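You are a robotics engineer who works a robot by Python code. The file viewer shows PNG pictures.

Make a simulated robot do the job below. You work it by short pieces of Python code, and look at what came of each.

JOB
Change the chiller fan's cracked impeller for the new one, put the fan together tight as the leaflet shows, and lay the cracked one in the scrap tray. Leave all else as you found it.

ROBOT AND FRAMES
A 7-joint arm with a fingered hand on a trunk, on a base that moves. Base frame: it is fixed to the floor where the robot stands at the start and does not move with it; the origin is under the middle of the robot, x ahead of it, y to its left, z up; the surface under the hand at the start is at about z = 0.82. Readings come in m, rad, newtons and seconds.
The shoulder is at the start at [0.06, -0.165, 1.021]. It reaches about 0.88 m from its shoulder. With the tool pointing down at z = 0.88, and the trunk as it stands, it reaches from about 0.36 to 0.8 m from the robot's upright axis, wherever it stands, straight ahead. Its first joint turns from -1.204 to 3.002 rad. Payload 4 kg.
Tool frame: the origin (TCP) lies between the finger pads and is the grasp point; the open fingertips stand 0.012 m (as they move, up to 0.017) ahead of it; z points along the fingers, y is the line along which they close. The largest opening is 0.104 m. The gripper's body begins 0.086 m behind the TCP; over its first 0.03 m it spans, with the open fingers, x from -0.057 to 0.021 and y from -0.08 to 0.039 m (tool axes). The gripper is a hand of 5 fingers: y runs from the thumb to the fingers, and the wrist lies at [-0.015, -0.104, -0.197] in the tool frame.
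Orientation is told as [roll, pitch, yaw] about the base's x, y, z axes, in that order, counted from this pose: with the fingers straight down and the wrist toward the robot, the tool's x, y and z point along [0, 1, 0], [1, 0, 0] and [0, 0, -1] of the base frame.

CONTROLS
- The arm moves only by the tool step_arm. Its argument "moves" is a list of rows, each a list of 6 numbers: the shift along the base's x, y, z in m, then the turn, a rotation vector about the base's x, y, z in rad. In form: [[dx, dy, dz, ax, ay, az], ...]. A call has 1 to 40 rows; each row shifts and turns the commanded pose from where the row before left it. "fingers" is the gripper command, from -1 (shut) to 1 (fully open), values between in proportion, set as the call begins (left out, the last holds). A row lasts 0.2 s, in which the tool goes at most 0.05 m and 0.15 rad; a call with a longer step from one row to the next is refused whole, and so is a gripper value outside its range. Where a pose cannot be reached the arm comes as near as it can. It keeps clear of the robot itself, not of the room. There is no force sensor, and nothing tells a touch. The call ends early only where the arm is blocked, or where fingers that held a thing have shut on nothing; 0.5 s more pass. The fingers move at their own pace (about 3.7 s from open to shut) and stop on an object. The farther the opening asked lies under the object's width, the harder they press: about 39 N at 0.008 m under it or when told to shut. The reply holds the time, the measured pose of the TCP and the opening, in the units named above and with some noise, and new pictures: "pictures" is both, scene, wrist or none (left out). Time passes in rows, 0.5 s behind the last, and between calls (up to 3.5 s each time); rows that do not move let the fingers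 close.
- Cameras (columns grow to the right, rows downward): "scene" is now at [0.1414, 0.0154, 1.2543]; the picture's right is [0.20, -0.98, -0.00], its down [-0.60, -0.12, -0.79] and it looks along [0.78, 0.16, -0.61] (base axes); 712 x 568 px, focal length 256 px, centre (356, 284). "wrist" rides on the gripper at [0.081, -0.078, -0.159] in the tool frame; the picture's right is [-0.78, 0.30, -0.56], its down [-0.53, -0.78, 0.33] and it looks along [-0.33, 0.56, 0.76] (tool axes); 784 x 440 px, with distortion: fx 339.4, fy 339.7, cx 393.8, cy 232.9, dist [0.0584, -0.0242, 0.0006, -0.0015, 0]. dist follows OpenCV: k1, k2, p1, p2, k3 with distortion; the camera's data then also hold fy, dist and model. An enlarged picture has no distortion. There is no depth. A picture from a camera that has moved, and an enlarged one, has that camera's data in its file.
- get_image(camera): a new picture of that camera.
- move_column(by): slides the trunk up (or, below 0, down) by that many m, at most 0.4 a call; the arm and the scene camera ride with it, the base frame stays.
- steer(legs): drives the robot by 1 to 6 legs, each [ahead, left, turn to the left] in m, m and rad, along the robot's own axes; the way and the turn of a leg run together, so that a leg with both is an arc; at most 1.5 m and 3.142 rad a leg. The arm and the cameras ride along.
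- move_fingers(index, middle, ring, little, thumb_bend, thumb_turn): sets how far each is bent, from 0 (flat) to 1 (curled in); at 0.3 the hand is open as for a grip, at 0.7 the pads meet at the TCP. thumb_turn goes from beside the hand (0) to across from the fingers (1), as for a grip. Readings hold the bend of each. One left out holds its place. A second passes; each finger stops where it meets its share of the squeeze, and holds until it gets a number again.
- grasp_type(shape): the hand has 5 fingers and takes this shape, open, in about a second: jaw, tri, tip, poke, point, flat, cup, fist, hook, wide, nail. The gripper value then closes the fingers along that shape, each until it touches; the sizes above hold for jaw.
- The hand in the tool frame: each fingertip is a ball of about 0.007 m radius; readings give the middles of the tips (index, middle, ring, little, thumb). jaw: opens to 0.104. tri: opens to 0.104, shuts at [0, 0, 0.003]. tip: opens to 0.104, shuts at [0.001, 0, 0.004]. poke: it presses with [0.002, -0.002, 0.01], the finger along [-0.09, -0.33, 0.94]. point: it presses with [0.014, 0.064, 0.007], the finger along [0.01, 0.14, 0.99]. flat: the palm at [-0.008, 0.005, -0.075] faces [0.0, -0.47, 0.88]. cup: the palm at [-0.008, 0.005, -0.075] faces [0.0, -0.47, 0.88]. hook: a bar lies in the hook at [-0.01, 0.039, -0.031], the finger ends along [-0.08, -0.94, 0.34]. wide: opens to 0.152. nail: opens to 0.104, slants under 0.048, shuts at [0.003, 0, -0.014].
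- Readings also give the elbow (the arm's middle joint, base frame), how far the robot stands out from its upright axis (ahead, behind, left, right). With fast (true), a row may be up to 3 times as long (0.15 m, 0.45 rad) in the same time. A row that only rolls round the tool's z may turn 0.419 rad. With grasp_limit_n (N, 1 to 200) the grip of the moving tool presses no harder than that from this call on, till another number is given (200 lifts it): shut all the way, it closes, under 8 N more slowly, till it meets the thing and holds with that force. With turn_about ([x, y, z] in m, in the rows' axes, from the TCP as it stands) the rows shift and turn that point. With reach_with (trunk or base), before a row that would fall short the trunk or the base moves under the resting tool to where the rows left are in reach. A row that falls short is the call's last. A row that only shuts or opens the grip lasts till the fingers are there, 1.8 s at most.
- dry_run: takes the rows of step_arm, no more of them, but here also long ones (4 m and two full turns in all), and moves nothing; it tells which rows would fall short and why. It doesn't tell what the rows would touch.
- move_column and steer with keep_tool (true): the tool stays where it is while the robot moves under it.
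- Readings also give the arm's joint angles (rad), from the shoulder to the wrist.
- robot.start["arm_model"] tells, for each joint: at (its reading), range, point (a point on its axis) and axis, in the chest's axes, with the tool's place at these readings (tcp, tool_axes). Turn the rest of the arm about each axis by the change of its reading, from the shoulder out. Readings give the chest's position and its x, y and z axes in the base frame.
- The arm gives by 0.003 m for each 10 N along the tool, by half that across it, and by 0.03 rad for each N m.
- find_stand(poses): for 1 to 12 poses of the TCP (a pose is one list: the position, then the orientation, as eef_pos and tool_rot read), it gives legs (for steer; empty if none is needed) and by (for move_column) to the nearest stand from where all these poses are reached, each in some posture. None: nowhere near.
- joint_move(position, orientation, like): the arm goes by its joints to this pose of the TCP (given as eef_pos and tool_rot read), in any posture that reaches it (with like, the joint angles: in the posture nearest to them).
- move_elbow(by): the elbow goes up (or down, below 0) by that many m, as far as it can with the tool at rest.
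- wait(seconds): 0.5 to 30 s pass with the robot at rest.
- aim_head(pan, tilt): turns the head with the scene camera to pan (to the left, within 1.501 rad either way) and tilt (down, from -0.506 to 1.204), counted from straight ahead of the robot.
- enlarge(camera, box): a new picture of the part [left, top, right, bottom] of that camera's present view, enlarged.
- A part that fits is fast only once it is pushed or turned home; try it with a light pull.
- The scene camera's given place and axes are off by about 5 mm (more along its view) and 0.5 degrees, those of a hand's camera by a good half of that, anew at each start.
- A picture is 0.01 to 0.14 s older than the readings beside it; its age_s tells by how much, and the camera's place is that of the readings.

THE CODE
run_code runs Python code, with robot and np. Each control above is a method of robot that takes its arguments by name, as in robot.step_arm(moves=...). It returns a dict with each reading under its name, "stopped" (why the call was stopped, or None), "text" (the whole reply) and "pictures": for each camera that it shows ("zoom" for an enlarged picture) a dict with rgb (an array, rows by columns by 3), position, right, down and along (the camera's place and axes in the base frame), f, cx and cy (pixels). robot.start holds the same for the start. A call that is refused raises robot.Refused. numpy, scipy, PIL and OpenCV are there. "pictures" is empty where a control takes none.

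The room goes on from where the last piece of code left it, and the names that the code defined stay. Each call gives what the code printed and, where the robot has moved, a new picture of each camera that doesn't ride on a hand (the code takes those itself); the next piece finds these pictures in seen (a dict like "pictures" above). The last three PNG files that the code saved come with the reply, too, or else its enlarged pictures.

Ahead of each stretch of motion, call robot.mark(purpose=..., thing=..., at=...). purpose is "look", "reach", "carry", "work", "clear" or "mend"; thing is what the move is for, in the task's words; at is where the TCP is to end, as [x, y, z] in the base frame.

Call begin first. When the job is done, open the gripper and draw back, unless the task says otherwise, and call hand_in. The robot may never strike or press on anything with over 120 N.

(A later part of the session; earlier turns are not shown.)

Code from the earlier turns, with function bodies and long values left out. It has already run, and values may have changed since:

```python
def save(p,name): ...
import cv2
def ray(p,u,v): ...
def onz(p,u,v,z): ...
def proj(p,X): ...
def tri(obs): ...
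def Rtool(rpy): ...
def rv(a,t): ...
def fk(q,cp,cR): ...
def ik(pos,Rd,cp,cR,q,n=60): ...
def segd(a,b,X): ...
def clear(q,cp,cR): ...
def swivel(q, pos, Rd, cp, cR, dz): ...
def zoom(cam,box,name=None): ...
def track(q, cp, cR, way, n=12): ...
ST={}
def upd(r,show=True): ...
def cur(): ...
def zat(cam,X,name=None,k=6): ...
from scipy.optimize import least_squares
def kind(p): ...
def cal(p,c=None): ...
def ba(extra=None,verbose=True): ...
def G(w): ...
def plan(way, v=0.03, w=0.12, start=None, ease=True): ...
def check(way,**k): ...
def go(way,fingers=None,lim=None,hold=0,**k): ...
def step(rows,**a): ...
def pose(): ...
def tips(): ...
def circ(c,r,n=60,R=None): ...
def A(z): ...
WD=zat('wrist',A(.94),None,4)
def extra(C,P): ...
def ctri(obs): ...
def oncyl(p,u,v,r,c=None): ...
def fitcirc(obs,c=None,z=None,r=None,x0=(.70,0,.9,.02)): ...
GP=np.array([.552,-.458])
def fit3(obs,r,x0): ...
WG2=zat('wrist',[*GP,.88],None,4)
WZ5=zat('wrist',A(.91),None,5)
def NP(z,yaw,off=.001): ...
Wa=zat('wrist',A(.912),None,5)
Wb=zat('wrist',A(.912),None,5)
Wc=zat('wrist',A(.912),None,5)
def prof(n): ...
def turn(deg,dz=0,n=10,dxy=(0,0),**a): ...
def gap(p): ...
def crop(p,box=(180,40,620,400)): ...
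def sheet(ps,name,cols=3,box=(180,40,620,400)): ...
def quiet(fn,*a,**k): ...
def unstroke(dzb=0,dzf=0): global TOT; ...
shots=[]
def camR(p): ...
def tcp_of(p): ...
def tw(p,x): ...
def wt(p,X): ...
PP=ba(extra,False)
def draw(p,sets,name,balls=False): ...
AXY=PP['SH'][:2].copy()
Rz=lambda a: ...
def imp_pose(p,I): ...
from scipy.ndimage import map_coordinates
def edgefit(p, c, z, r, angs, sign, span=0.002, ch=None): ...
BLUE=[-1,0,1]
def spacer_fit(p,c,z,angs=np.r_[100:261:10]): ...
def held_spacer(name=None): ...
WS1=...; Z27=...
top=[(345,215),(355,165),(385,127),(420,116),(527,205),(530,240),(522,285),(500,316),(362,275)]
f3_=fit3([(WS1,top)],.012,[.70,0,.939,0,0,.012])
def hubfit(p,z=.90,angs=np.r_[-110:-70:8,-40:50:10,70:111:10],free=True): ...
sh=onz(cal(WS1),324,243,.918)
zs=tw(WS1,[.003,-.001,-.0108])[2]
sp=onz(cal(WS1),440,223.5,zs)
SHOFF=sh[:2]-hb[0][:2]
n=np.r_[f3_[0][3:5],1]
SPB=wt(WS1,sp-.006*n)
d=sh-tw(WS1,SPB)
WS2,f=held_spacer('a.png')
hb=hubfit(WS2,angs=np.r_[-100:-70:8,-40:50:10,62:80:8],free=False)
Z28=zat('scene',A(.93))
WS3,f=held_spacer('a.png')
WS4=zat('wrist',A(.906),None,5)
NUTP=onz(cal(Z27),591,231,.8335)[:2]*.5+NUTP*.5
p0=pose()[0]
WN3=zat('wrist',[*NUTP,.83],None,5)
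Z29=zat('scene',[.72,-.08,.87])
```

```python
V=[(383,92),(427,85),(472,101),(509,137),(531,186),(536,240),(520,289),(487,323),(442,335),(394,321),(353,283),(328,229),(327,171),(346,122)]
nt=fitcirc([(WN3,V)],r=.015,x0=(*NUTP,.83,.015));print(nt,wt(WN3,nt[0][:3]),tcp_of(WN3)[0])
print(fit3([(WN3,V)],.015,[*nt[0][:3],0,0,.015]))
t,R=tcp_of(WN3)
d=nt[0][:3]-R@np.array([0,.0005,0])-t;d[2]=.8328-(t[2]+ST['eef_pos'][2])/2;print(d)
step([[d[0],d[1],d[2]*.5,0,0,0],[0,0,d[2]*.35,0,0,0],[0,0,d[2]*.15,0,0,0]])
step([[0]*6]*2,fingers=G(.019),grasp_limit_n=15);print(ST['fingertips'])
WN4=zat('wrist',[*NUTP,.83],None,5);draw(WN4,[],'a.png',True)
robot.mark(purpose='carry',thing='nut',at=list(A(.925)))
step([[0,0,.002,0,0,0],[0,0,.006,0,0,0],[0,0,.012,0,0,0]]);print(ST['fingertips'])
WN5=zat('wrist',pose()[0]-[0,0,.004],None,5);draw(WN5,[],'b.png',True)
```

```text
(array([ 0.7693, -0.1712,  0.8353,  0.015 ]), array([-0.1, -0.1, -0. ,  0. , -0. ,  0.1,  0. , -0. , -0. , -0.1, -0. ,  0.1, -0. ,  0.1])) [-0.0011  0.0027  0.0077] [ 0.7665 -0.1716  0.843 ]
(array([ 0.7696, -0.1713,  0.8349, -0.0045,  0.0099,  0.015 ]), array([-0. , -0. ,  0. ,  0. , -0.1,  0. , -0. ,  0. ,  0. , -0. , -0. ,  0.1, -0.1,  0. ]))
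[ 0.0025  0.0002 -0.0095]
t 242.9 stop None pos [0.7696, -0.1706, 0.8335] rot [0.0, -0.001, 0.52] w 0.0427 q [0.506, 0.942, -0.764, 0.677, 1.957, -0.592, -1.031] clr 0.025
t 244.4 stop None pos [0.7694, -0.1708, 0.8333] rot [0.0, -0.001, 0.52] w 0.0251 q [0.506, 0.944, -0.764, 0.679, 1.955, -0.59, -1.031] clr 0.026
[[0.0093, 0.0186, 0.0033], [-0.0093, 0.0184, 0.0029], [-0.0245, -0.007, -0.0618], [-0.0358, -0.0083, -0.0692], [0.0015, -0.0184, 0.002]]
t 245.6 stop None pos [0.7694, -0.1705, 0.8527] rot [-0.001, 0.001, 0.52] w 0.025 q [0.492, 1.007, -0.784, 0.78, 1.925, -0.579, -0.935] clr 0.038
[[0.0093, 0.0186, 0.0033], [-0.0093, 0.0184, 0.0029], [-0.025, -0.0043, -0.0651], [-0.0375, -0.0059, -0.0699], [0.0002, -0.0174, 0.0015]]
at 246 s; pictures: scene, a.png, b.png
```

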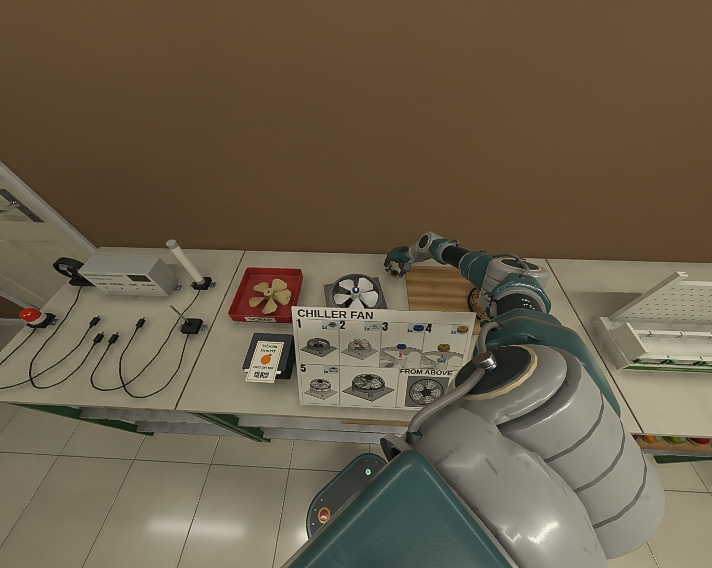

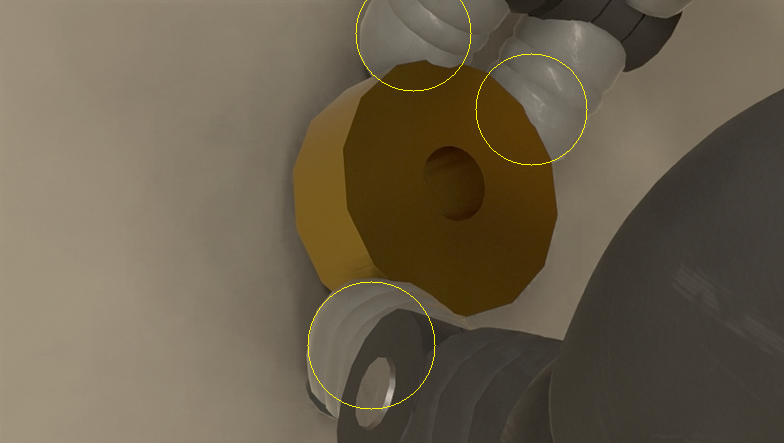

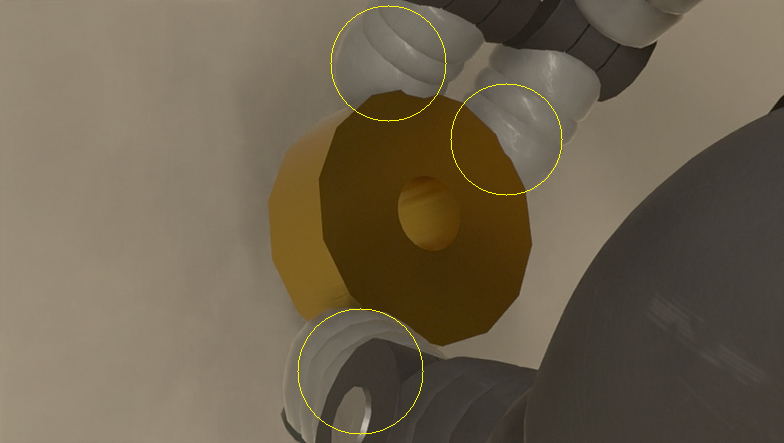

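```python
way=[([.769,-.17,.90],34),([.745,-.11,.95],70),([.705,-.015,.958],140),(A(.950),170)]
check(way+[(A(.92),170),(A(.917),36)],v=.03,w=.145)
go(way,v=.03,w=.14);print(ST['fingertips'],ST['elbow'])
WN6=zat('wrist',A(.93),None,5);draw(WN6,[circ(A(.918),.003,12)],'a.png')
Z30=zat('scene',A(.93));draw(Z30,[],'b.png')
```

```text
rows 37 model clr 0.038 err 0.0002 [ 0.4689  1.166  -0.9095  1.5418  1.1148 -0.5396  0.1196] | dry: every row is in reach
t 250.1 stop None pos [0.7012, -0.0032, 0.9495] rot [0.002, -0.006, 2.967] w 0.025 q [1.054, 0.649, -1.126, 0.613, 1.532, -1.885, -2.658] clr 0.093
[[0.0093, 0.0186, 0.0033], [-0.0093, 0.0184, 0.0029], [-0.025, -0.0043, -0.0651], [-0.0375, -0.0059, -0.0699], [0.0002, -0.0174, 0.0015]] [0.5036, -0.0754, 1.241]
at 250 s; pictures: scene, a.png, b.png
```

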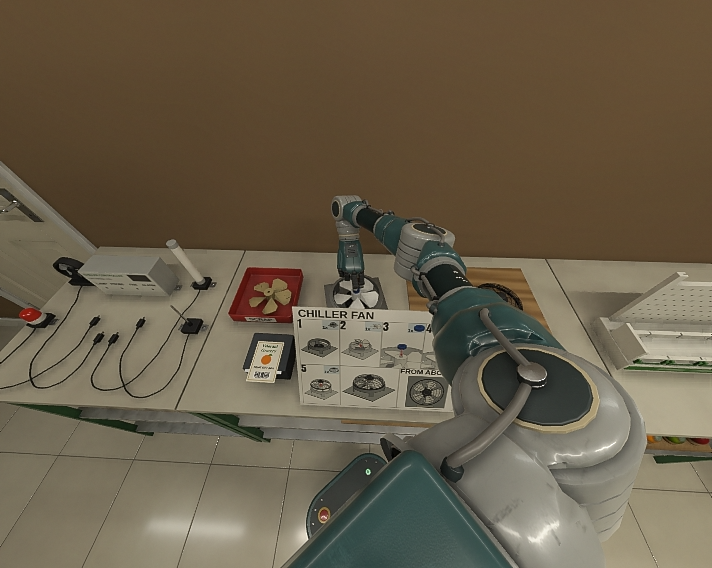

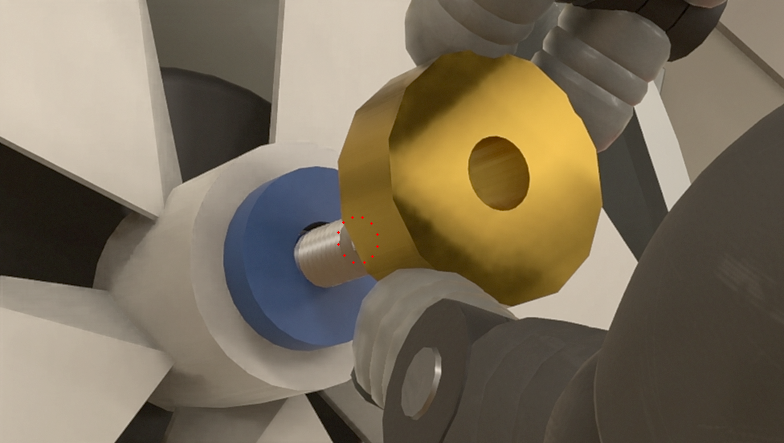

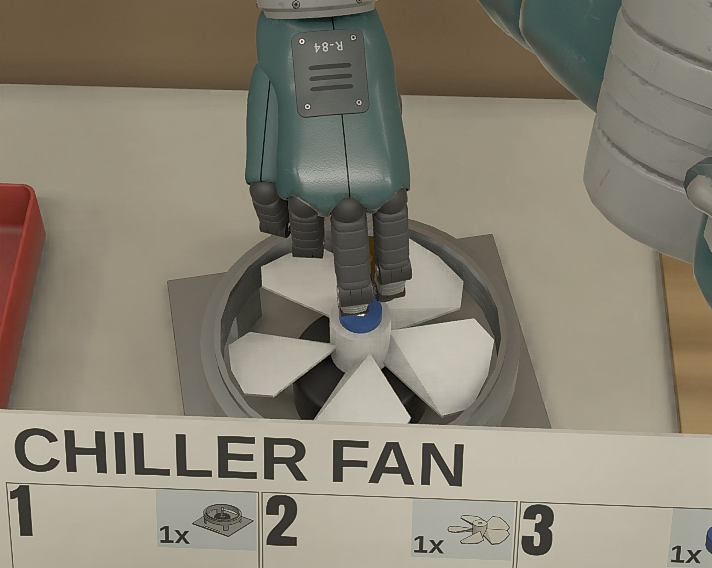

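```python
V=[(445,52),(406,86),(388,143),(393,202),(511,306),(557,293),(589,257),(602,205),(597,152)]
f=fit3([(WN6,V)],.015,[.70,0,.95,0,0,.015]);print(f,wt(WN6,f[0][:3]))
f0=fitcirc([(WN6,V)],r=.015,x0=(.7,0,.95,.015));print(f0,wt(WN6,f0[0][:3]))
fl=fitcirc([(WN6,[(356,111),(338,163),(342,221),(368,274)])],r=.015,z=f0[0][2]-.0112);print(fl)
print('WN5',wt(WN5,fitcirc([(WN5,[(376,92),(337,127),(319,181),(323,239),(442,346),(487,332),(519,296),(532,245),(526,191)])],r=.015,x0=(.77,-.17,.85,.015))[0][:3]))
print(hubfit(WN6,angs=np.r_[-90:-70:8,-40:50:10,62:100:8]));hb=hubfit(WN6,angs=np.r_[-90:-70:8,-40:50:10,62:100:8],free=False);print(hb)
def spbot(p,angs=np.r_[-55:56:8]):
    pts=edgefit(p,AXY,.900,.012,angs,-1,span=.004,ch=BLUE);return fitcirc([(p,pts)],r=.012,z=.900)
sb=spbot(WN6);print('spacer',sb)
print('shaft base',fitcirc([(WN6,[(295,255),(305,280),(322,287),(300,235)])],r=.0039,z=.906))
print('shaft cham',fitcirc([(WN6,[(341,242),(343,228),(346,260),(358,274)])],r=.0039,z=.917))
print('WS4',spbot(WS4)[0],onz(cal(WS4),470,199,.918),hubfit(WS4,angs=np.r_[-110:-70:8,-40:50:10,62:75:8],free=False)[0])
```

```text
(array([ 0.6989, -0.0029,  0.953 , -0.0163,  0.0129,  0.015 ]), array([ 0. ,  0. , -0.1,  0.1, -0.1,  0. ,  0.1, -0.1,  0. ])) [ 0.0005  0.0016 -0.0024]
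(array([ 0.6985, -0.0023,  0.9521,  0.015 ]), array([ 0.1,  0.1, -0.1, -0.1, -0. ,  0.1,  0.1, -0.1, -0.1])) [-0.      0.002  -0.0014]
(array([ 0.6986, -0.0023,  0.9409,  0.015 ]), array([ 0., -0., -0.,  0.]))
WN5 [-0.0004  0.0023 -0.0008]
(array([ 0.7   , -0.0002,  0.9015,  0.017 ]), array([-0. ,  0. ,  0. , -0. , -0. ,  0. ,  0. ,  0. ,  0. ,  0. , -0.1, -0.1,  0.2, -0.1]))
(array([0.6996, 0.0004, 0.9   , 0.017 ]), array([ 0.1,  0.1,  0. , -0. , -0. ,  0. ,  0. ,  0. , -0. ,  0. , -0.1, -0. ,  0.3, -0. , -0. ]))
spacer (array([0.6995, 0.0003, 0.9   , 0.012 ]), array([-0. , -0. , -0. ,  0.1,  0. ,  0. , -0.1,  0. , -0.1, -0. ,  0.1,  0. , -0. ,  0. ]))
shaft base (array([ 0.7   , -0.0001,  0.906 ,  0.0039]), array([-0.1,  0. ,  0.1,  0.2]))
shaft cham (array([0.7   , 0.0009, 0.917 , 0.0039]), array([-0.1,  0.1, -0.1,  0.1]))
WS4 [ 0.699  -0.0009  0.9     0.012 ] [ 0.7001 -0.0007  0.918 ] [ 0.6992 -0.0008  0.9     0.017 ]
at 250 s; pictures: none, as the robot has not moved
```

```python
NT=wt(WN6,f0[0][:3]);SHOFF=np.array([.0005,.0001])
d=np.array([.0016,.0026,-.017])
step([[d[0]*.6,d[1]*.6,d[2]*.35,0,0,0],[d[0]*.4,d[1]*.4,d[2]*.35,0,0,0],[0,0,d[2]*.2,0,0,0],[0,0,d[2]*.1,0,0,0]])
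def nutlook(name):
    p=zat('wrist',A(.918),None,5);c=tw(p,NT);sb=spbot(p)
    draw(p,[circ(c,.015,28),circ(c,.0042,16),circ(sb[0][:3],.012,24)],name)
    print('nut',c,'axis',sb[0][:2]+SHOFF,np.abs(sb[1]).max(),'err',sb[0][:2]+SHOFF-c[:2],'gap',gap(p),'hubfree',hubfit(p,angs=np.r_[-90:-70:8,-40:50:10,62:75:8])[0],ST['fingertips'])
    return p
WN7=nutlook('a.png')
```

```text
t 252.0 stop None pos [0.7018, 0.0019, 0.9313] rot [0.003, -0.003, 2.963] w 0.0226 q [1.049, 0.602, -1.131, 0.529, 1.513, -1.857, -2.7] clr 0.087
nut [0.7003 0.0014 0.9337] axis [ 0.7015 -0.0001] 0.1 err [ 0.0012 -0.0015] gap (254, 254, 79.19999999999999) hubfree [ 0.7022 -0.0013  0.903   0.017 ] [[0.0086, 0.0184, 0.0044], [-0.0086, 0.0184, 0.003], [-0.025, -0.0043, -0.0651], [-0.0375, -0.0059, -0.0699], [0.0007, -0.0177, 0.0037]]
at 252 s; pictures: scene, a.png
```

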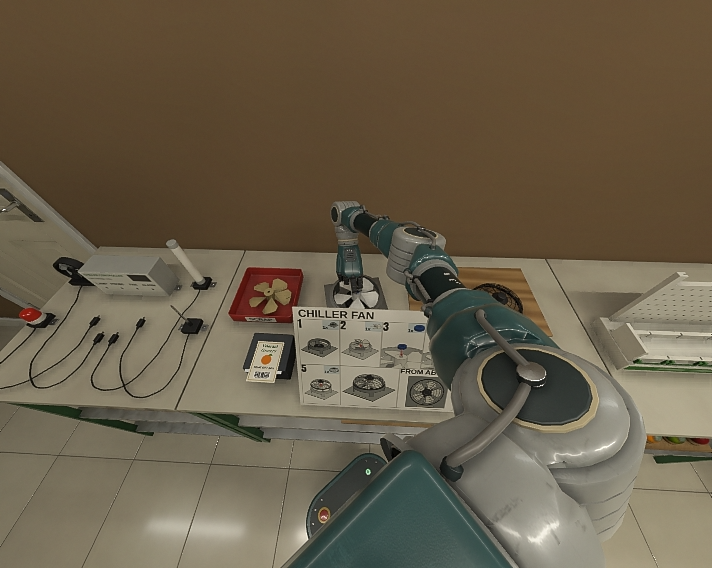

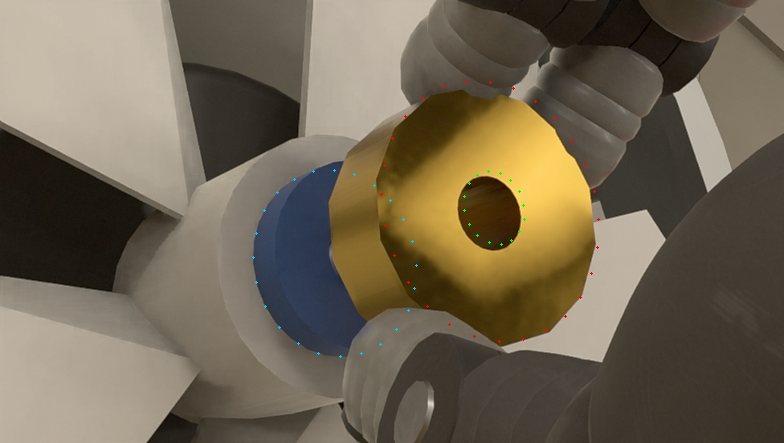

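```python
V=[(435,94),(396,126),(378,182),(382,241),(501,346),(547,333),(581,299),(594,247),(589,193)]
f=fit3([(WN7,V)],.015,[.70,0,.93,0,0,.015]);print(f,wt(WN7,f[0][:3]))
f0=fitcirc([(WN7,V)],r=.015,x0=(.7,0,.93,.015));print(f0,wt(WN7,f0[0][:3]))
fl=fitcirc([(WN7,[(346,150),(329,202),(332,260),(358,313)])],r=.015,z=f0[0][2]-.0112);print(fl)
hp=[(220,255),(232,195),(265,152),(310,135),(345,138),(232,315),(270,367),(320,394)]
print(fitcirc([(WN7,hp)],r=.017),fitcirc([(WN7,hp)],r=.017,z=.9005),tcp_of(WN7)[0])
# reference: the nut just off the shaft when it was removed
ref=shots[-1];sb=spbot(ref);print('ref',sb[0],tcp_of(ref)[0],fitcirc([(ref,[(u-440+180,v+40) for u,v in[(652,58),(631,104),(631,160),(838,165),(838,220),(818,266),(780,286),(760,30),(712,30)]])],r=.015,x0=(.7,0,.93,.015)))
```

```text
(array([ 0.701 ,  0.0012,  0.9334, -0.0304, -0.0136,  0.015 ]), array([-0. ,  0.1, -0.1,  0.1, -0. , -0.1,  0.1, -0.1,  0. ])) [ 0.0001  0.0013 -0.0011]
(array([0.7012, 0.0009, 0.9339, 0.015 ]), array([-0.1,  0.1, -0.1,  0. , -0.1, -0. ,  0.3, -0. , -0.1])) [ 0.0003  0.001  -0.0016]
(array([0.7012, 0.0009, 0.9227, 0.015 ]), array([ 0.1, -0.1,  0. ,  0. ]))
(array([0.7   , 0.0014, 0.897 , 0.017 ]), array([-0.1,  0. ,  0.2,  0. , -0.2, -0.1, -0.1,  0.1])) (array([0.7012, 0.    , 0.9005, 0.017 ]), array([-0.1,  0.1,  0.2, -0.1, -0.5, -0.1, -0.2, -0.2])) [0.7023 0.001  0.9323]
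ref [ 0.6995 -0.0011  0.9     0.012 ] [ 0.698  -0.0018  0.9304] (array([ 0.6997, -0.0006,  0.932 ,  0.015 ]), array([ 0.3,  0. , -0.5, -1. ,  0. ,  0.7,  0. ,  0.6, -0.3]))
at 252 s; pictures: none, as the robot has not moved
```

```python
NT=wt(WN7,f0[0][:3])
robot.mark(purpose='work',thing='nut',at=list(A(.922)))
step([[.0002,-.0008,-.001,0,0,0]]+[[0,0,-.002,0,0,0]]*4+[[0,0,-.001,0,0,0]])
WN8=nutlook('a.png')
```

```text
t 253.4 stop None pos [0.7021, 0.0002, 0.9236] rot [0.003, -0.005, 2.963] w 0.0225 q [1.054, 0.567, -1.138, 0.447, 1.499, -1.845, -2.749] clr 0.086
nut [0.7004 0.0003 0.9256] axis [0.7002 0.0006] 0.1 err [-0.0002  0.0003] gap (255, 250, 39.639999999999986) hubfree [ 0.7008 -0.0005  0.9027  0.017 ] [[0.0086, 0.0184, 0.0044], [-0.0086, 0.0184, 0.003], [-0.025, -0.0043, -0.0651], [-0.0375, -0.0059, -0.0699], [0.0007, -0.0177, 0.0037]]
at 253 s; pictures: scene, a.png
```

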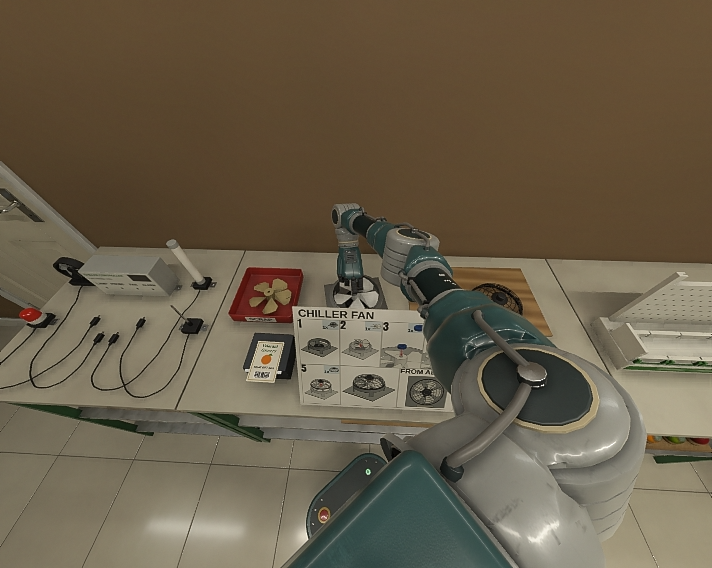

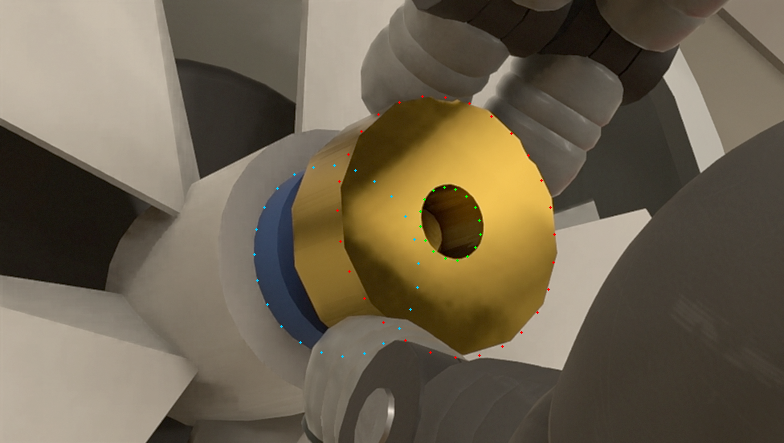

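```python
def piv(): return [float(x) for x in pose()[1]@np.array([0,.001,0])]
turn(-132,-.001,12,dxy=(-.0006,-.0008),turn_about=piv());print(ST['fingertips'])
shots=[zat('wrist',A(.912),None,5)];print(gap(shots[-1]),tcp_of(shots[-1])[0]);draw(shots[-1],[],'a.png')
TIN=132
```

```text
t 256.1 stop None pos [0.699, -0.0005, 0.9237] rot [0.006, -0.006, 0.662] w 0.0226 q [0.461, 1.187, -0.902, 1.566, 1.161, -0.532, 0.066] clr 0.043
[[0.0086, 0.0184, 0.0044], [-0.0072, 0.019, 0.0032], [-0.025, -0.0043, -0.0651], [-0.0375, -0.0059, -0.0699], [-0.0006, -0.0178, 0.0025]]
(268, 234, 42.06) [ 0.6986 -0.0007  0.9247]
at 256 s; pictures: scene, a.png
```

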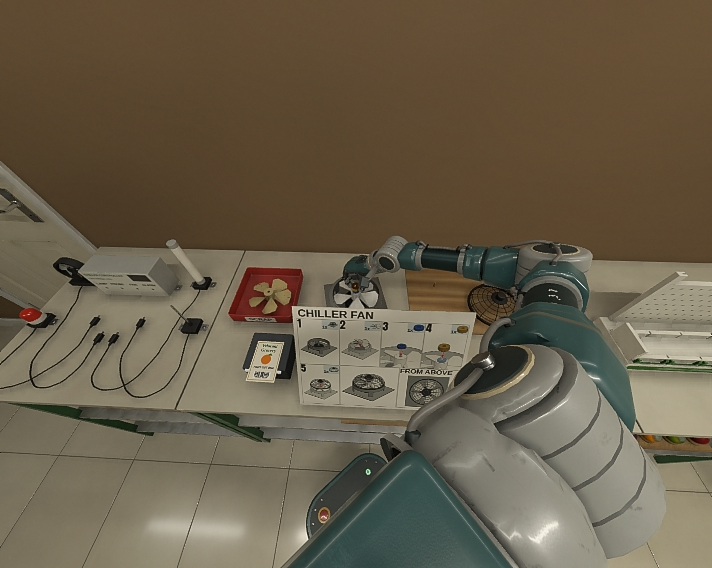

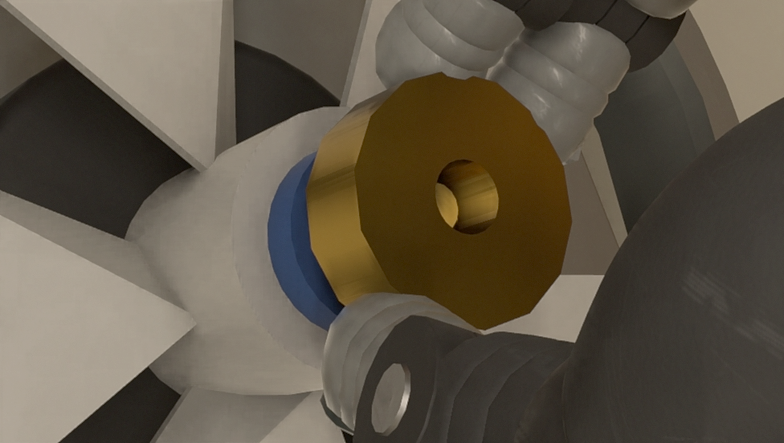

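```python
def instroke(dzb=.0005,dzf=-.001,w=.021,lim=30,deg=134):
    global TIN
    quiet(step,[[0]*6],fingers=G(.040),grasp_limit_n=lim)
    quiet(turn,deg,dzb,9,turn_about=piv())
    quiet(step,[[0]*6],fingers=G(w))
    shots.append(zat('wrist',A(.912),None,5));p0=ST['eef_pos']
    quiet(turn,-deg,dzf,11,turn_about=piv());TIN+=deg
    shots.append(zat('wrist',A(.912),None,5));g0,g1=gap(shots[-2])[2],gap(shots[-1])[2]
    print(TIN,'gap %.1f %.1f'%(g0,g1),p0,ST['eef_pos'],ST['tool_rot'],ST['gripper_width'],'clr %.3f'%min(clear(*cur()).values()),np.array(ST['fingertips'])[[0,1,4],:2].ravel())
shots=[]
instroke(dzb=-.001)
for i in range(2):instroke()
sheet(shots,'a.png',2)
```

```text
266 gap 39.5 41.7 [0.7018, 0.0001, 0.9187] [0.6978, 0.0007, 0.9195] [0.002, -0.007, 0.661] 0.0218 clr 0.043 [ 0.0083  0.0178 -0.0091  0.0186  0.0006 -0.0176]
400 gap 39.0 38.7 [0.6998, -0.0001, 0.9184] [0.6975, 0.0011, 0.9198] [0.008, -0.006, 0.663] 0.0224 clr 0.043 [ 0.0091  0.0184 -0.0092  0.0191  0.     -0.0188]
534 gap 36.0 37.6 [0.6998, -0.0003, 0.9184] [0.6987, 0.0012, 0.9205] [0.007, -0.006, 0.662] 0.023 clr 0.044 [ 0.0083  0.0171 -0.0084  0.0189  0.0008 -0.0182]
at 284 s; pictures: scene, a.png
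```

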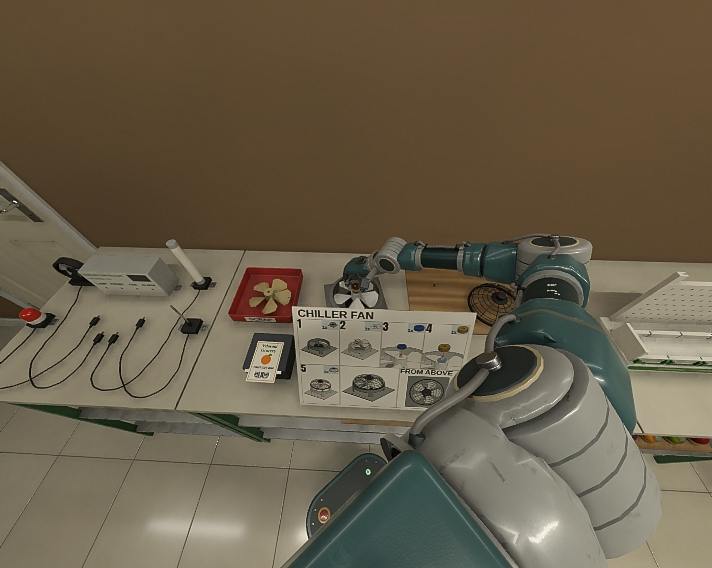

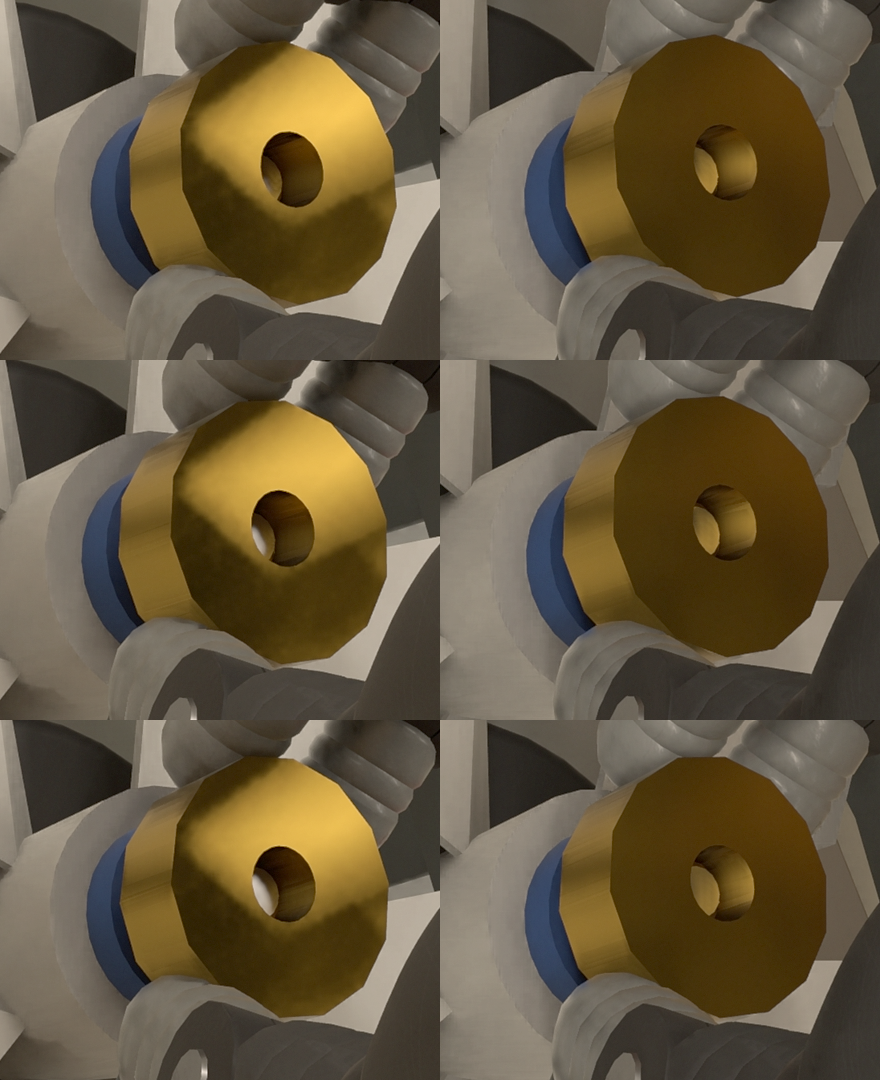

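```python
shots=[]
for i in range(6):instroke(dzb=.001 if i<4 else .0005)
sheet(shots[-4:]+[Wc,Wa],'a.png',2)
```

```text
668 gap 34.3 35.3 [0.701, -0.0016, 0.9201] [0.6986, -0.0008, 0.9194] [-0.002, -0.007, 0.667] 0.0228 clr 0.041 [ 0.0092  0.0184 -0.0085  0.0199  0.0015 -0.0173]
802 gap 31.9 33.3 [0.6999, -0.0019, 0.9193] [0.6997, 0.0001, 0.9195] [0.003, -0.005, 0.668] 0.0222 clr 0.043 [ 0.0094  0.0172 -0.0092  0.0194  0.0008 -0.0192]
936 gap 30.0 30.4 [0.7017, -0.0004, 0.9202] [0.698, 0.0004, 0.9202] [0.007, -0.007, 0.663] 0.0228 clr 0.043 [ 0.0092  0.0173 -0.0086  0.0194  0.0011 -0.0171]
1070 gap 27.6 29.4 [0.7017, -0.0018, 0.919] [0.6979, -0.0007, 0.9187] [0.005, -0.008, 0.669] 0.022 clr 0.044 [ 0.0082  0.0184 -0.0083  0.0208 -0.0002 -0.0174]
1204 gap 26.5 26.7 [0.7011, -0.0015, 0.9192] [0.6993, 0.0004, 0.9188] [0.005, -0.004, 0.675] 0.0219 clr 0.044 [ 0.0094  0.0182 -0.0081  0.0199 -0.0005 -0.0193]
1338 gap 25.0 24.6 [0.7007, -0.0015, 0.918] [0.6975, 0.001, 0.9191] [0.011, -0.01, 0.67] 0.023 clr 0.042 [ 0.0084  0.0167 -0.0097  0.0205 -0.0003 -0.0175]
at 340 s; pictures: scene, a.png
```

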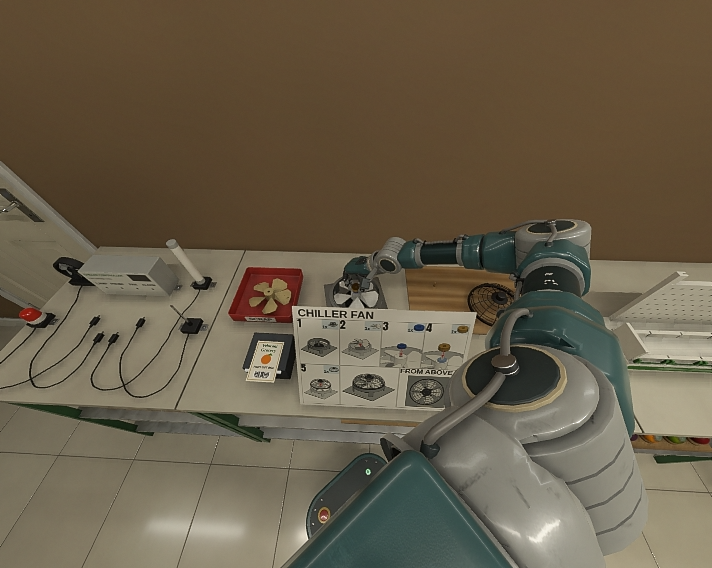

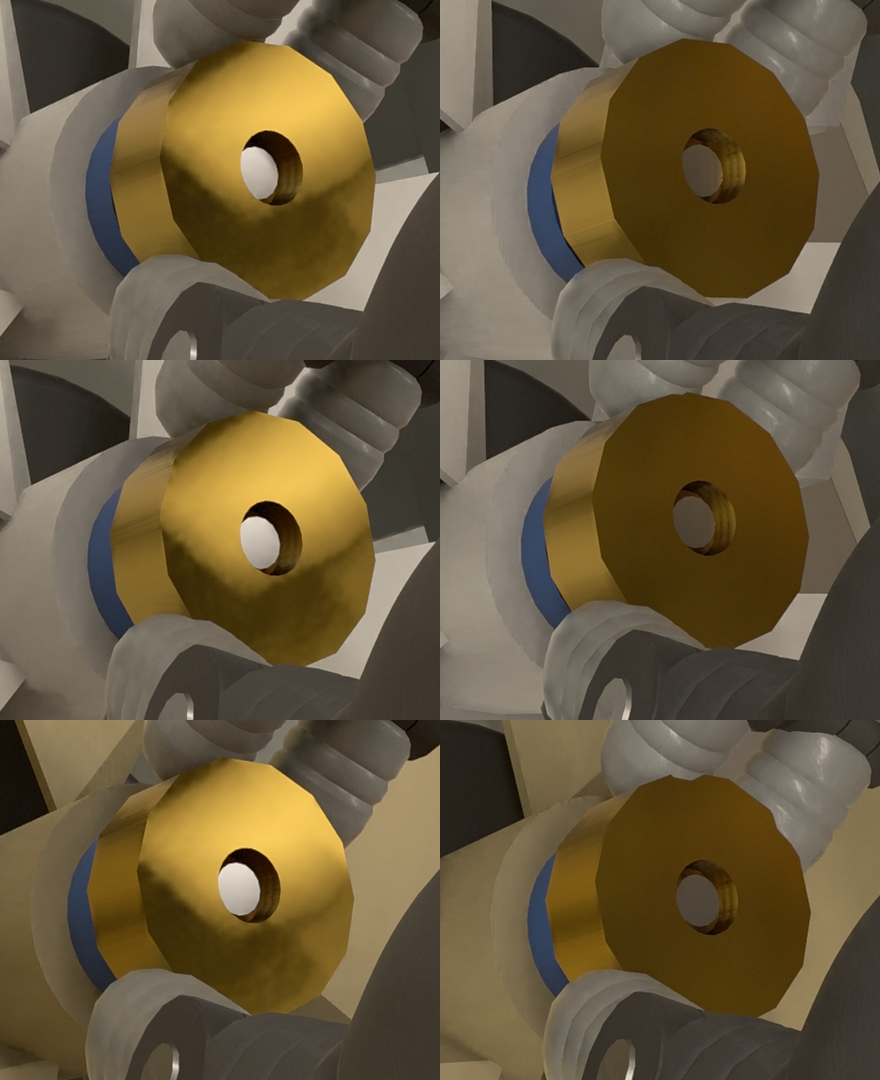

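```python
def nutphase(p,z=.9205):
    im=cv2.GaussianBlur(np.array(p['rgb']).astype(np.float32),(0,0),.8)
    s=(im[...,0]-im[...,2])/(im[...,0]+im[...,2]+4)
    pc=cal(p);a0=np.arctan2(*(pc['position'][:2]-AXY)[::-1]);res=[]
    for zz,angs in((z,np.arange(115,265,1.)),(z-.0112,np.arange(-55,35,1.))):
        an=np.radians(angs)+a0;rr=np.linspace(.011,.019,161);R_=[]
        for a in an:
            U=proj(pc,np.stack([AXY[0]+rr*np.cos(a),AXY[1]+rr*np.sin(a),0*rr+zz],1));v=map_coordinates(s,U[:,::-1].T,order=1)
            R_.append(rr[np.argmin(np.convolve(np.gradient(v),np.ones(5),'same'))])
        R_=np.array(R_);M=np.stack([an*0+1,np.cos(an),np.sin(an),np.cos(2*an),np.sin(2*an),np.cos(14*an),np.sin(14*an)],1);w=np.ones(len(an))
        for _ in range(8):
            c=np.linalg.lstsq(M*w[:,None],R_*w,rcond=None)[0];e=R_-M@c;w=1/np.sqrt(1+(e/.00007)**2)
        P=np.stack([R_*np.cos(an),R_*np.sin(an)],1)
        cc=least_squares(lambda x:(np.linalg.norm(P-x,axis=1)-.01475)*w,[0,0],x_scale=.001).x
        an2=np.arctan2(*(P-cc)[:,::-1].T);M[:,5]=np.cos(14*an2);M[:,6]=np.sin(14*an2)
        c=np.linalg.lstsq(M*w[:,None],R_*w,rcond=None)[0]
        res.append((round(np.degrees(np.arctan2(c[6],c[5]))/14,1),round(np.hypot(c[5],c[6])*1000,2)))
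    return res
for i,p in enumerate(shots[-8:]):print(i,nutphase(p,.9205+.0004*(4-(i+1)//2)))
print('orig',nutphase(WZ5,.92),nutphase(Wa,.92),nutphase(Wb,.92),nutphase(Wc,.9205))
```

```text
0 [(-9.8, 0.17), (-11.2, 0.19)]
1 [(10.3, 0.13), (9.0, 0.12)]
2 [(9.0, 0.08), (9.1, 0.15)]
3 [(4.5, 0.11), (6.8, 0.13)]
4 [(2.0, 0.12), (6.9, 0.11)]
5 [(-1.0, 0.14), (-0.2, 0.11)]
6 [(-3.7, 0.16), (-3.9, 0.09)]
7 [(-6.3, 0.13), (-7.2, 0.1)]
orig [(-5.9, 0.15), (-6.2, 0.15)] [(-6.1, 0.15), (-2.4, 0.2)] [(2.7, 0.12), (1.9, 0.1)] [(0.1, 0.14), (3.0, 0.16)]
at 340 s; pictures: none, as the robot has not moved
```

```python
quiet(step,[[0]*6],fingers=G(.040),grasp_limit_n=40)
quiet(turn,134,.0005,9,turn_about=piv())
quiet(step,[[0]*6]*2,fingers=G(.018))
shots=[]
def ph():
    p=zat('wrist',A(.912),None,5);shots.append(p)
    print('yaw %.1f'%np.degrees(ST['tool_rot'][2]),nutphase(p,.920),'gap %.1f'%gap(p)[2],ST['eef_pos'],ST['gripper_width'],np.array(ST['fingertips'])[[0,1,4],:2].ravel())
ph()
quiet(turn,-74,-.0006,7,turn_about=piv());ph()
for i in range(4):
    quiet(step,[[0,0,-.0001,0,0,np.radians(-7.5)]]*2,turn_about=piv());ph()
sheet(shots,'a.png',3)
```

```text
yaw 172.3 [(-7.4, 0.1), (-8.9, 0.16)] gap 22.7 [0.7008, -0.0013, 0.9194] 0.0198 [ 0.0091  0.0159 -0.009   0.0197  0.0018 -0.0183]
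yaw 97.8 [(-5.1, 0.08), (-4.8, 0.15)] gap 25.0 [0.6986, -0.0009, 0.9179] 0.0219 [ 0.0098  0.0165 -0.009   0.0197  0.0018 -0.0183]
yaw 83.1 [(5.8, 0.11), (6.6, 0.12)] gap 25.2 [0.6982, -0.0008, 0.9179] 0.0212 [ 0.0098  0.0165 -0.009   0.0197  0.0018 -0.0183]
yaw 68.1 [(-8.5, 0.14), (-8.4, 0.12)] gap 25.2 [0.6985, -0.0003, 0.9189] 0.0212 [ 0.0098  0.0165 -0.009   0.0197  0.0018 -0.0183]
yaw 53.2 [(4.1, 0.11), (3.3, 0.15)] gap 24.6 [0.6981, 0.0, 0.9188] 0.0213 [ 0.0098  0.0165 -0.0086  0.02   -0.0002 -0.0158]
yaw 38.3 [(-9.1, 0.11), (-9.7, 0.11)] gap 23.7 [0.6989, 0.0001, 0.9179] 0.021 [ 0.0098  0.0165 -0.0085  0.0205 -0.0002 -0.0158]
at 351 s; pictures: scene, a.png
```

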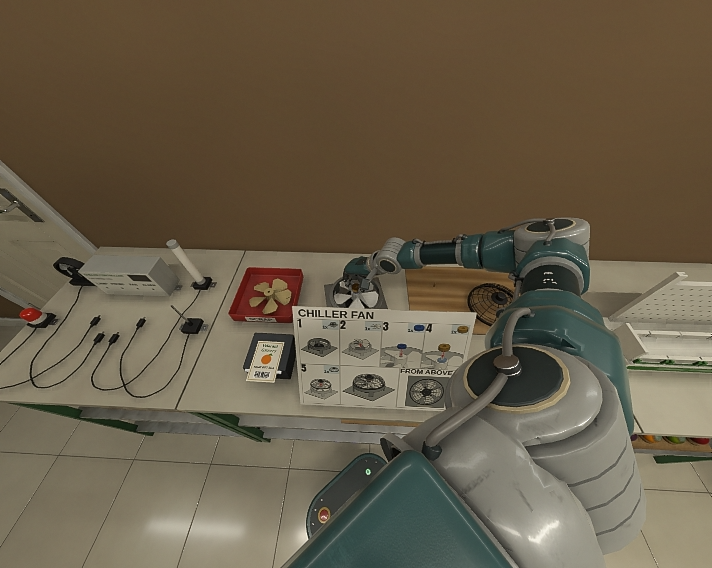

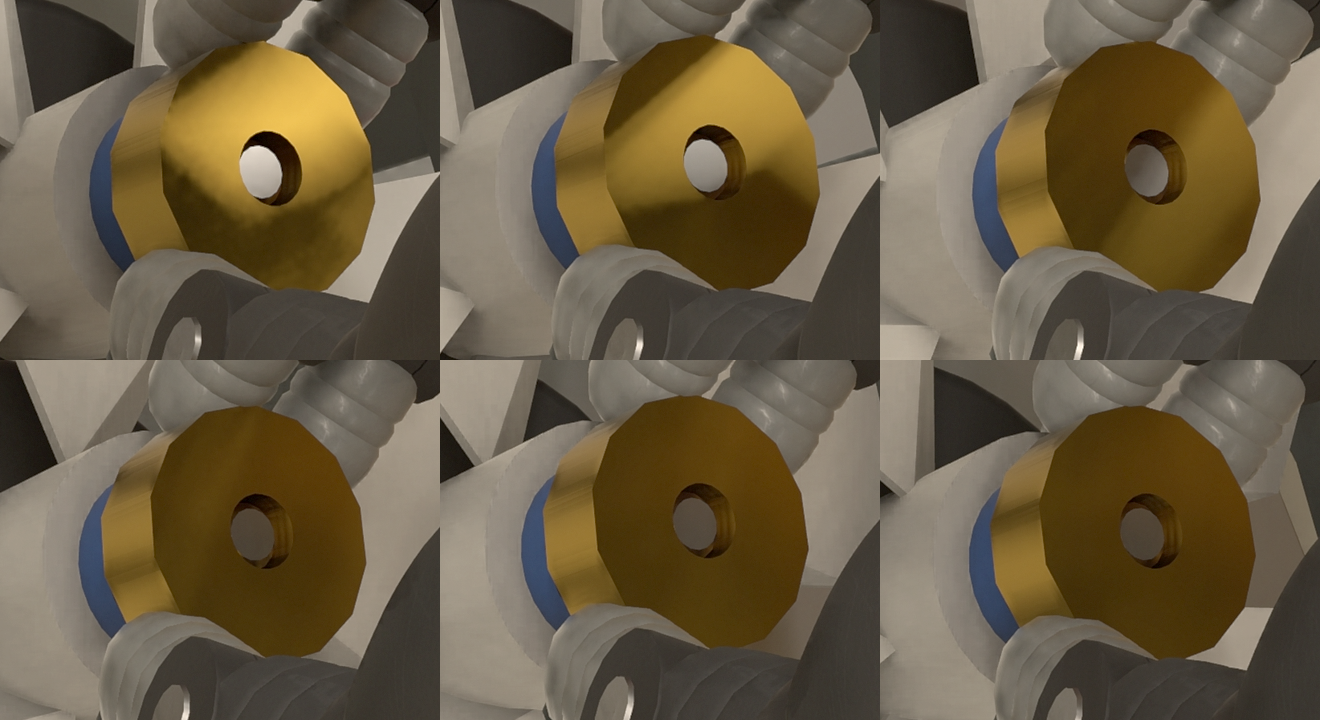

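```python
def phv():
    ph();r=nutphase(shots[-1],.920);z=sum(a*np.exp(1j*np.radians(p*14)) for p,a in r);return np.degrees(np.angle(z))/14
quiet(step,[[0]*6],fingers=G(.040))
quiet(turn,96,.0005,7,turn_about=piv())
quiet(step,[[0]*6]*2,fingers=G(.018))
shots=[];a=phv();stall=0
for i in range(8):
    quiet(step,[[0,0,-.00005,0,0,np.radians(-6)]]*2,turn_about=piv());b=phv()
    dd=(a-b+6.8)%25.714-6.8;a=b;print('   nut turned %.1f of 12'%dd)
    stall=stall+1 if dd<4 else 0
    if stall>=2:break
sheet(shots[-6:],'a.png',3)
Z31=zat('scene',A(.92));draw(Z31,[[PP['PFL'],PP['PFR']]],'b.png')
```

```text
yaw 134.1 [(-8.2, 0.11), (9.8, 0.02)] gap 23.3 [0.7019, -0.0021, 0.9168] 0.0203 [ 0.0089  0.0192 -0.0092  0.0178  0.0009 -0.0163]
yaw 122.4 [(-11.8, 0.11), (-12.7, 0.12)] gap 23.9 [0.6993, -0.0016, 0.9161] 0.0212 [ 0.0102  0.0181 -0.0084  0.0191 -0.0015 -0.0174]
   nut turned 3.3 of 12
yaw 110.4 [(3.2, 0.11), (0.8, 0.13)] gap 23.5 [0.6992, -0.0019, 0.9163] 0.0221 [ 0.0102  0.0181 -0.0084  0.0191 -0.0014 -0.0162]
   nut turned 11.5 of 12
yaw 98.3 [(-6.4, 0.12), (-8.4, 0.15)] gap 24.3 [0.6988, -0.0016, 0.9162] 0.0221 [ 0.0099  0.0188 -0.0078  0.019  -0.002  -0.017 ]
   nut turned 9.4 of 12
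yaw 86.6 [(-12.5, 0.15), (-12.2, 0.15)] gap 24.2 [0.6997, -0.002, 0.9162] 0.0222 [ 0.0086  0.0193 -0.0095  0.0181 -0.0015 -0.016 ]
   nut turned 4.8 of 12
yaw 74.6 [(7.6, 0.14), (7.5, 0.16)] gap 23.8 [0.7003, -0.002, 0.9174] 0.0211 [ 0.0092  0.0178 -0.0095  0.0181 -0.0019 -0.0173]
   nut turned 5.8 of 12
yaw 62.8 [(-0.6, 0.13), (-0.9, 0.12)] gap 24.3 [0.7001, -0.0023, 0.9174] 0.0215 [ 0.0078  0.0189 -0.0095  0.0181 -0.0019 -0.0173]
   nut turned 8.3 of 12
yaw 50.8 [(-5.5, 0.14), (-5.7, 0.12)] gap 23.9 [0.701, -0.0037, 0.9162] 0.0217 [ 0.0092  0.0183 -0.0095  0.0181 -0.0019 -0.0173]
   nut turned 4.8 of 12
yaw 38.5 [(-8.1, 0.15), (-8.9, 0.15)] gap 22.8 [0.7027, -0.0074, 0.9175] 0.0213 [ 0.0069  0.0202 -0.0088  0.0112  0.0009 -0.0152]
   nut turned 2.9 of 12
at 365 s; pictures: scene, a.png, b.png
```

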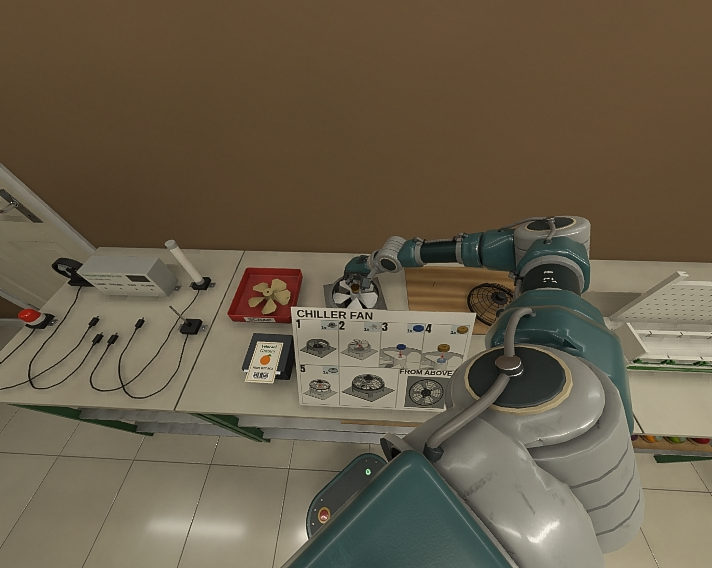

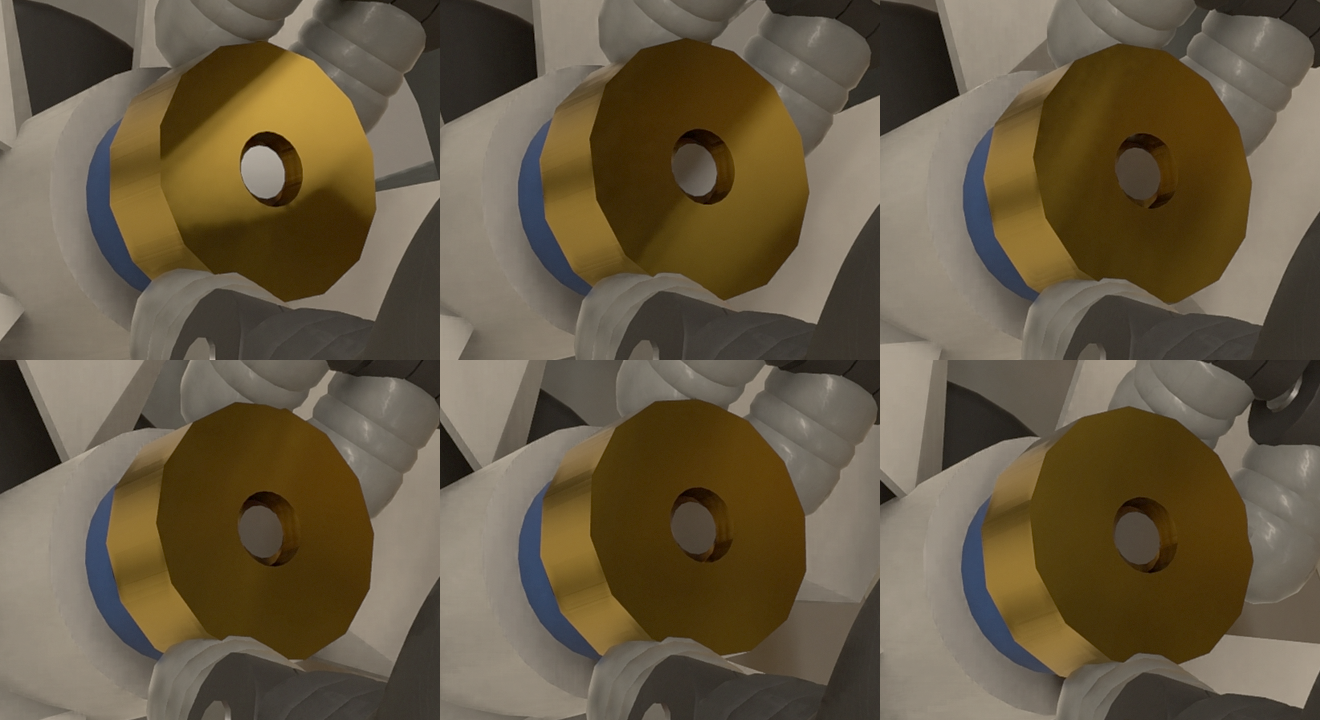

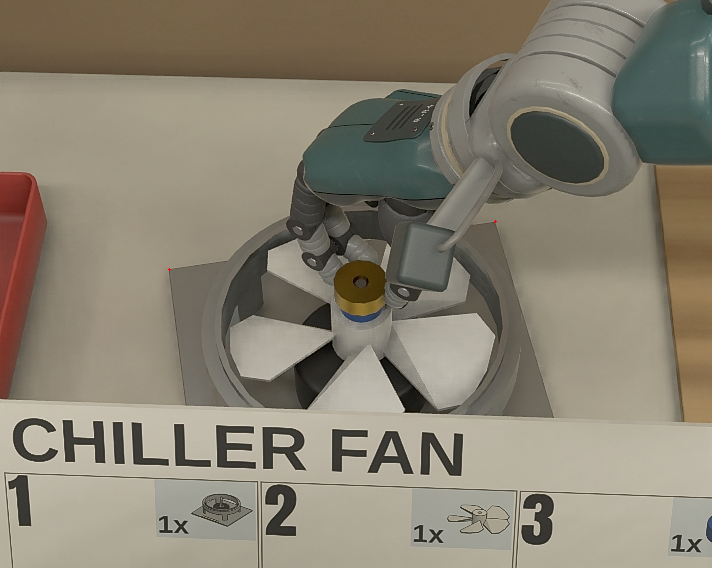

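```python
robot.mark(purpose='clear',thing='nut',at=list(A(.96)))
step([[0]*6]*3,fingers=G(.050),grasp_limit_n=18);print(ST['fingertips'])
shots=[];ph();sheet([shots[-1],Wa],'a.png',2)
WH0=zoom('wrist',[170,150,580,440]);draw(WH0,[],'c.png')
dg=fitcirc([(WG2,[(228,215),(247,118),(300,69),(365,55),(240,290),(290,365),(415,402),(480,365),(520,290)])],r=.026,x0=(*GP,.87,.026));print(dg)
dg0=fitcirc([(WD,[(222,245),(240,155),(290,106),(355,89),(235,320),(280,385),(480,367),(503,315)])],r=.026,x0=(.7,0,.926,.026));print(dg0)
GK=dg[0][:2]
robot.mark(purpose='reach',thing='fan guard',at=[*GK,.885])
p0=pose()[0]
way=[([p0[0],p0[1],.955],38),([.675,-.09,.975],32),([.58,-.38,.96],12),([*GK,.925],8),([*GK,.90],8)]
check(way+[([*GK,.884],8)],v=.04)
go(way,v=.04,fingers=G(.046));print(ST['fingertips'])
WG3=zat('wrist',[*GK,.88],None,4);draw(WG3,[circ(dg[0][:3],.026,30)],'b.png',True)
```

```text
t 367.3 stop None pos [0.6996, -0.0027, 0.916] rot [-0.001, -0.004, 0.667] w 0.0502 q [0.819, 1.234, -1.393, 1.548, 1.187, -0.389, 0.18] clr 0.046
[[0.0089, 0.0321, 0.004], [-0.0093, 0.0325, 0.0034], [-0.0242, -0.0074, -0.0542], [-0.0375, -0.0083, -0.0617], [0.0004, -0.0332, 0.0029]]
yaw 38.2 [(-7.7, 0.14), (-7.7, 0.15)] gap 24.0 [0.6996, -0.0027, 0.916] 0.0502 [ 0.0089  0.0321 -0.0093  0.0325  0.0004 -0.0332]
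(array([ 0.553 , -0.4572,  0.8755,  0.026 ]), array([-0.4,  0.3, -0. , -0.1,  0.1,  0.2, -0.1, -0.1,  0.2]))
(array([ 0.701 , -0.0011,  0.9286,  0.026 ]), array([-0.3,  0.4, -0. , -0.2,  0. , -0. ,  0. ,  0. ]))
rows 16 model clr 0.048 err 0.0336 [ 2.5815  2.1764 -2.5356  0.7962  1.8559 -0.822  -1.1577] | dry: every row is in reach
t 371.6 stop None pos [0.5527, -0.4589, 0.9014] rot [0.004, 0.002, 0.137] w 0.045 q [2.435, 2.129, -2.543, 0.881, 1.974, -0.768, -1.114] clr 0.155
[[0.0081, 0.0293, 0.0037], [-0.0088, 0.0309, 0.0035], [-0.0242, -0.0074, -0.0542], [-0.0375, -0.0083, -0.0617], [-0.001, -0.0312, 0.0026]]
at 372 s; pictures: scene, a.png, c.png, b.png
```

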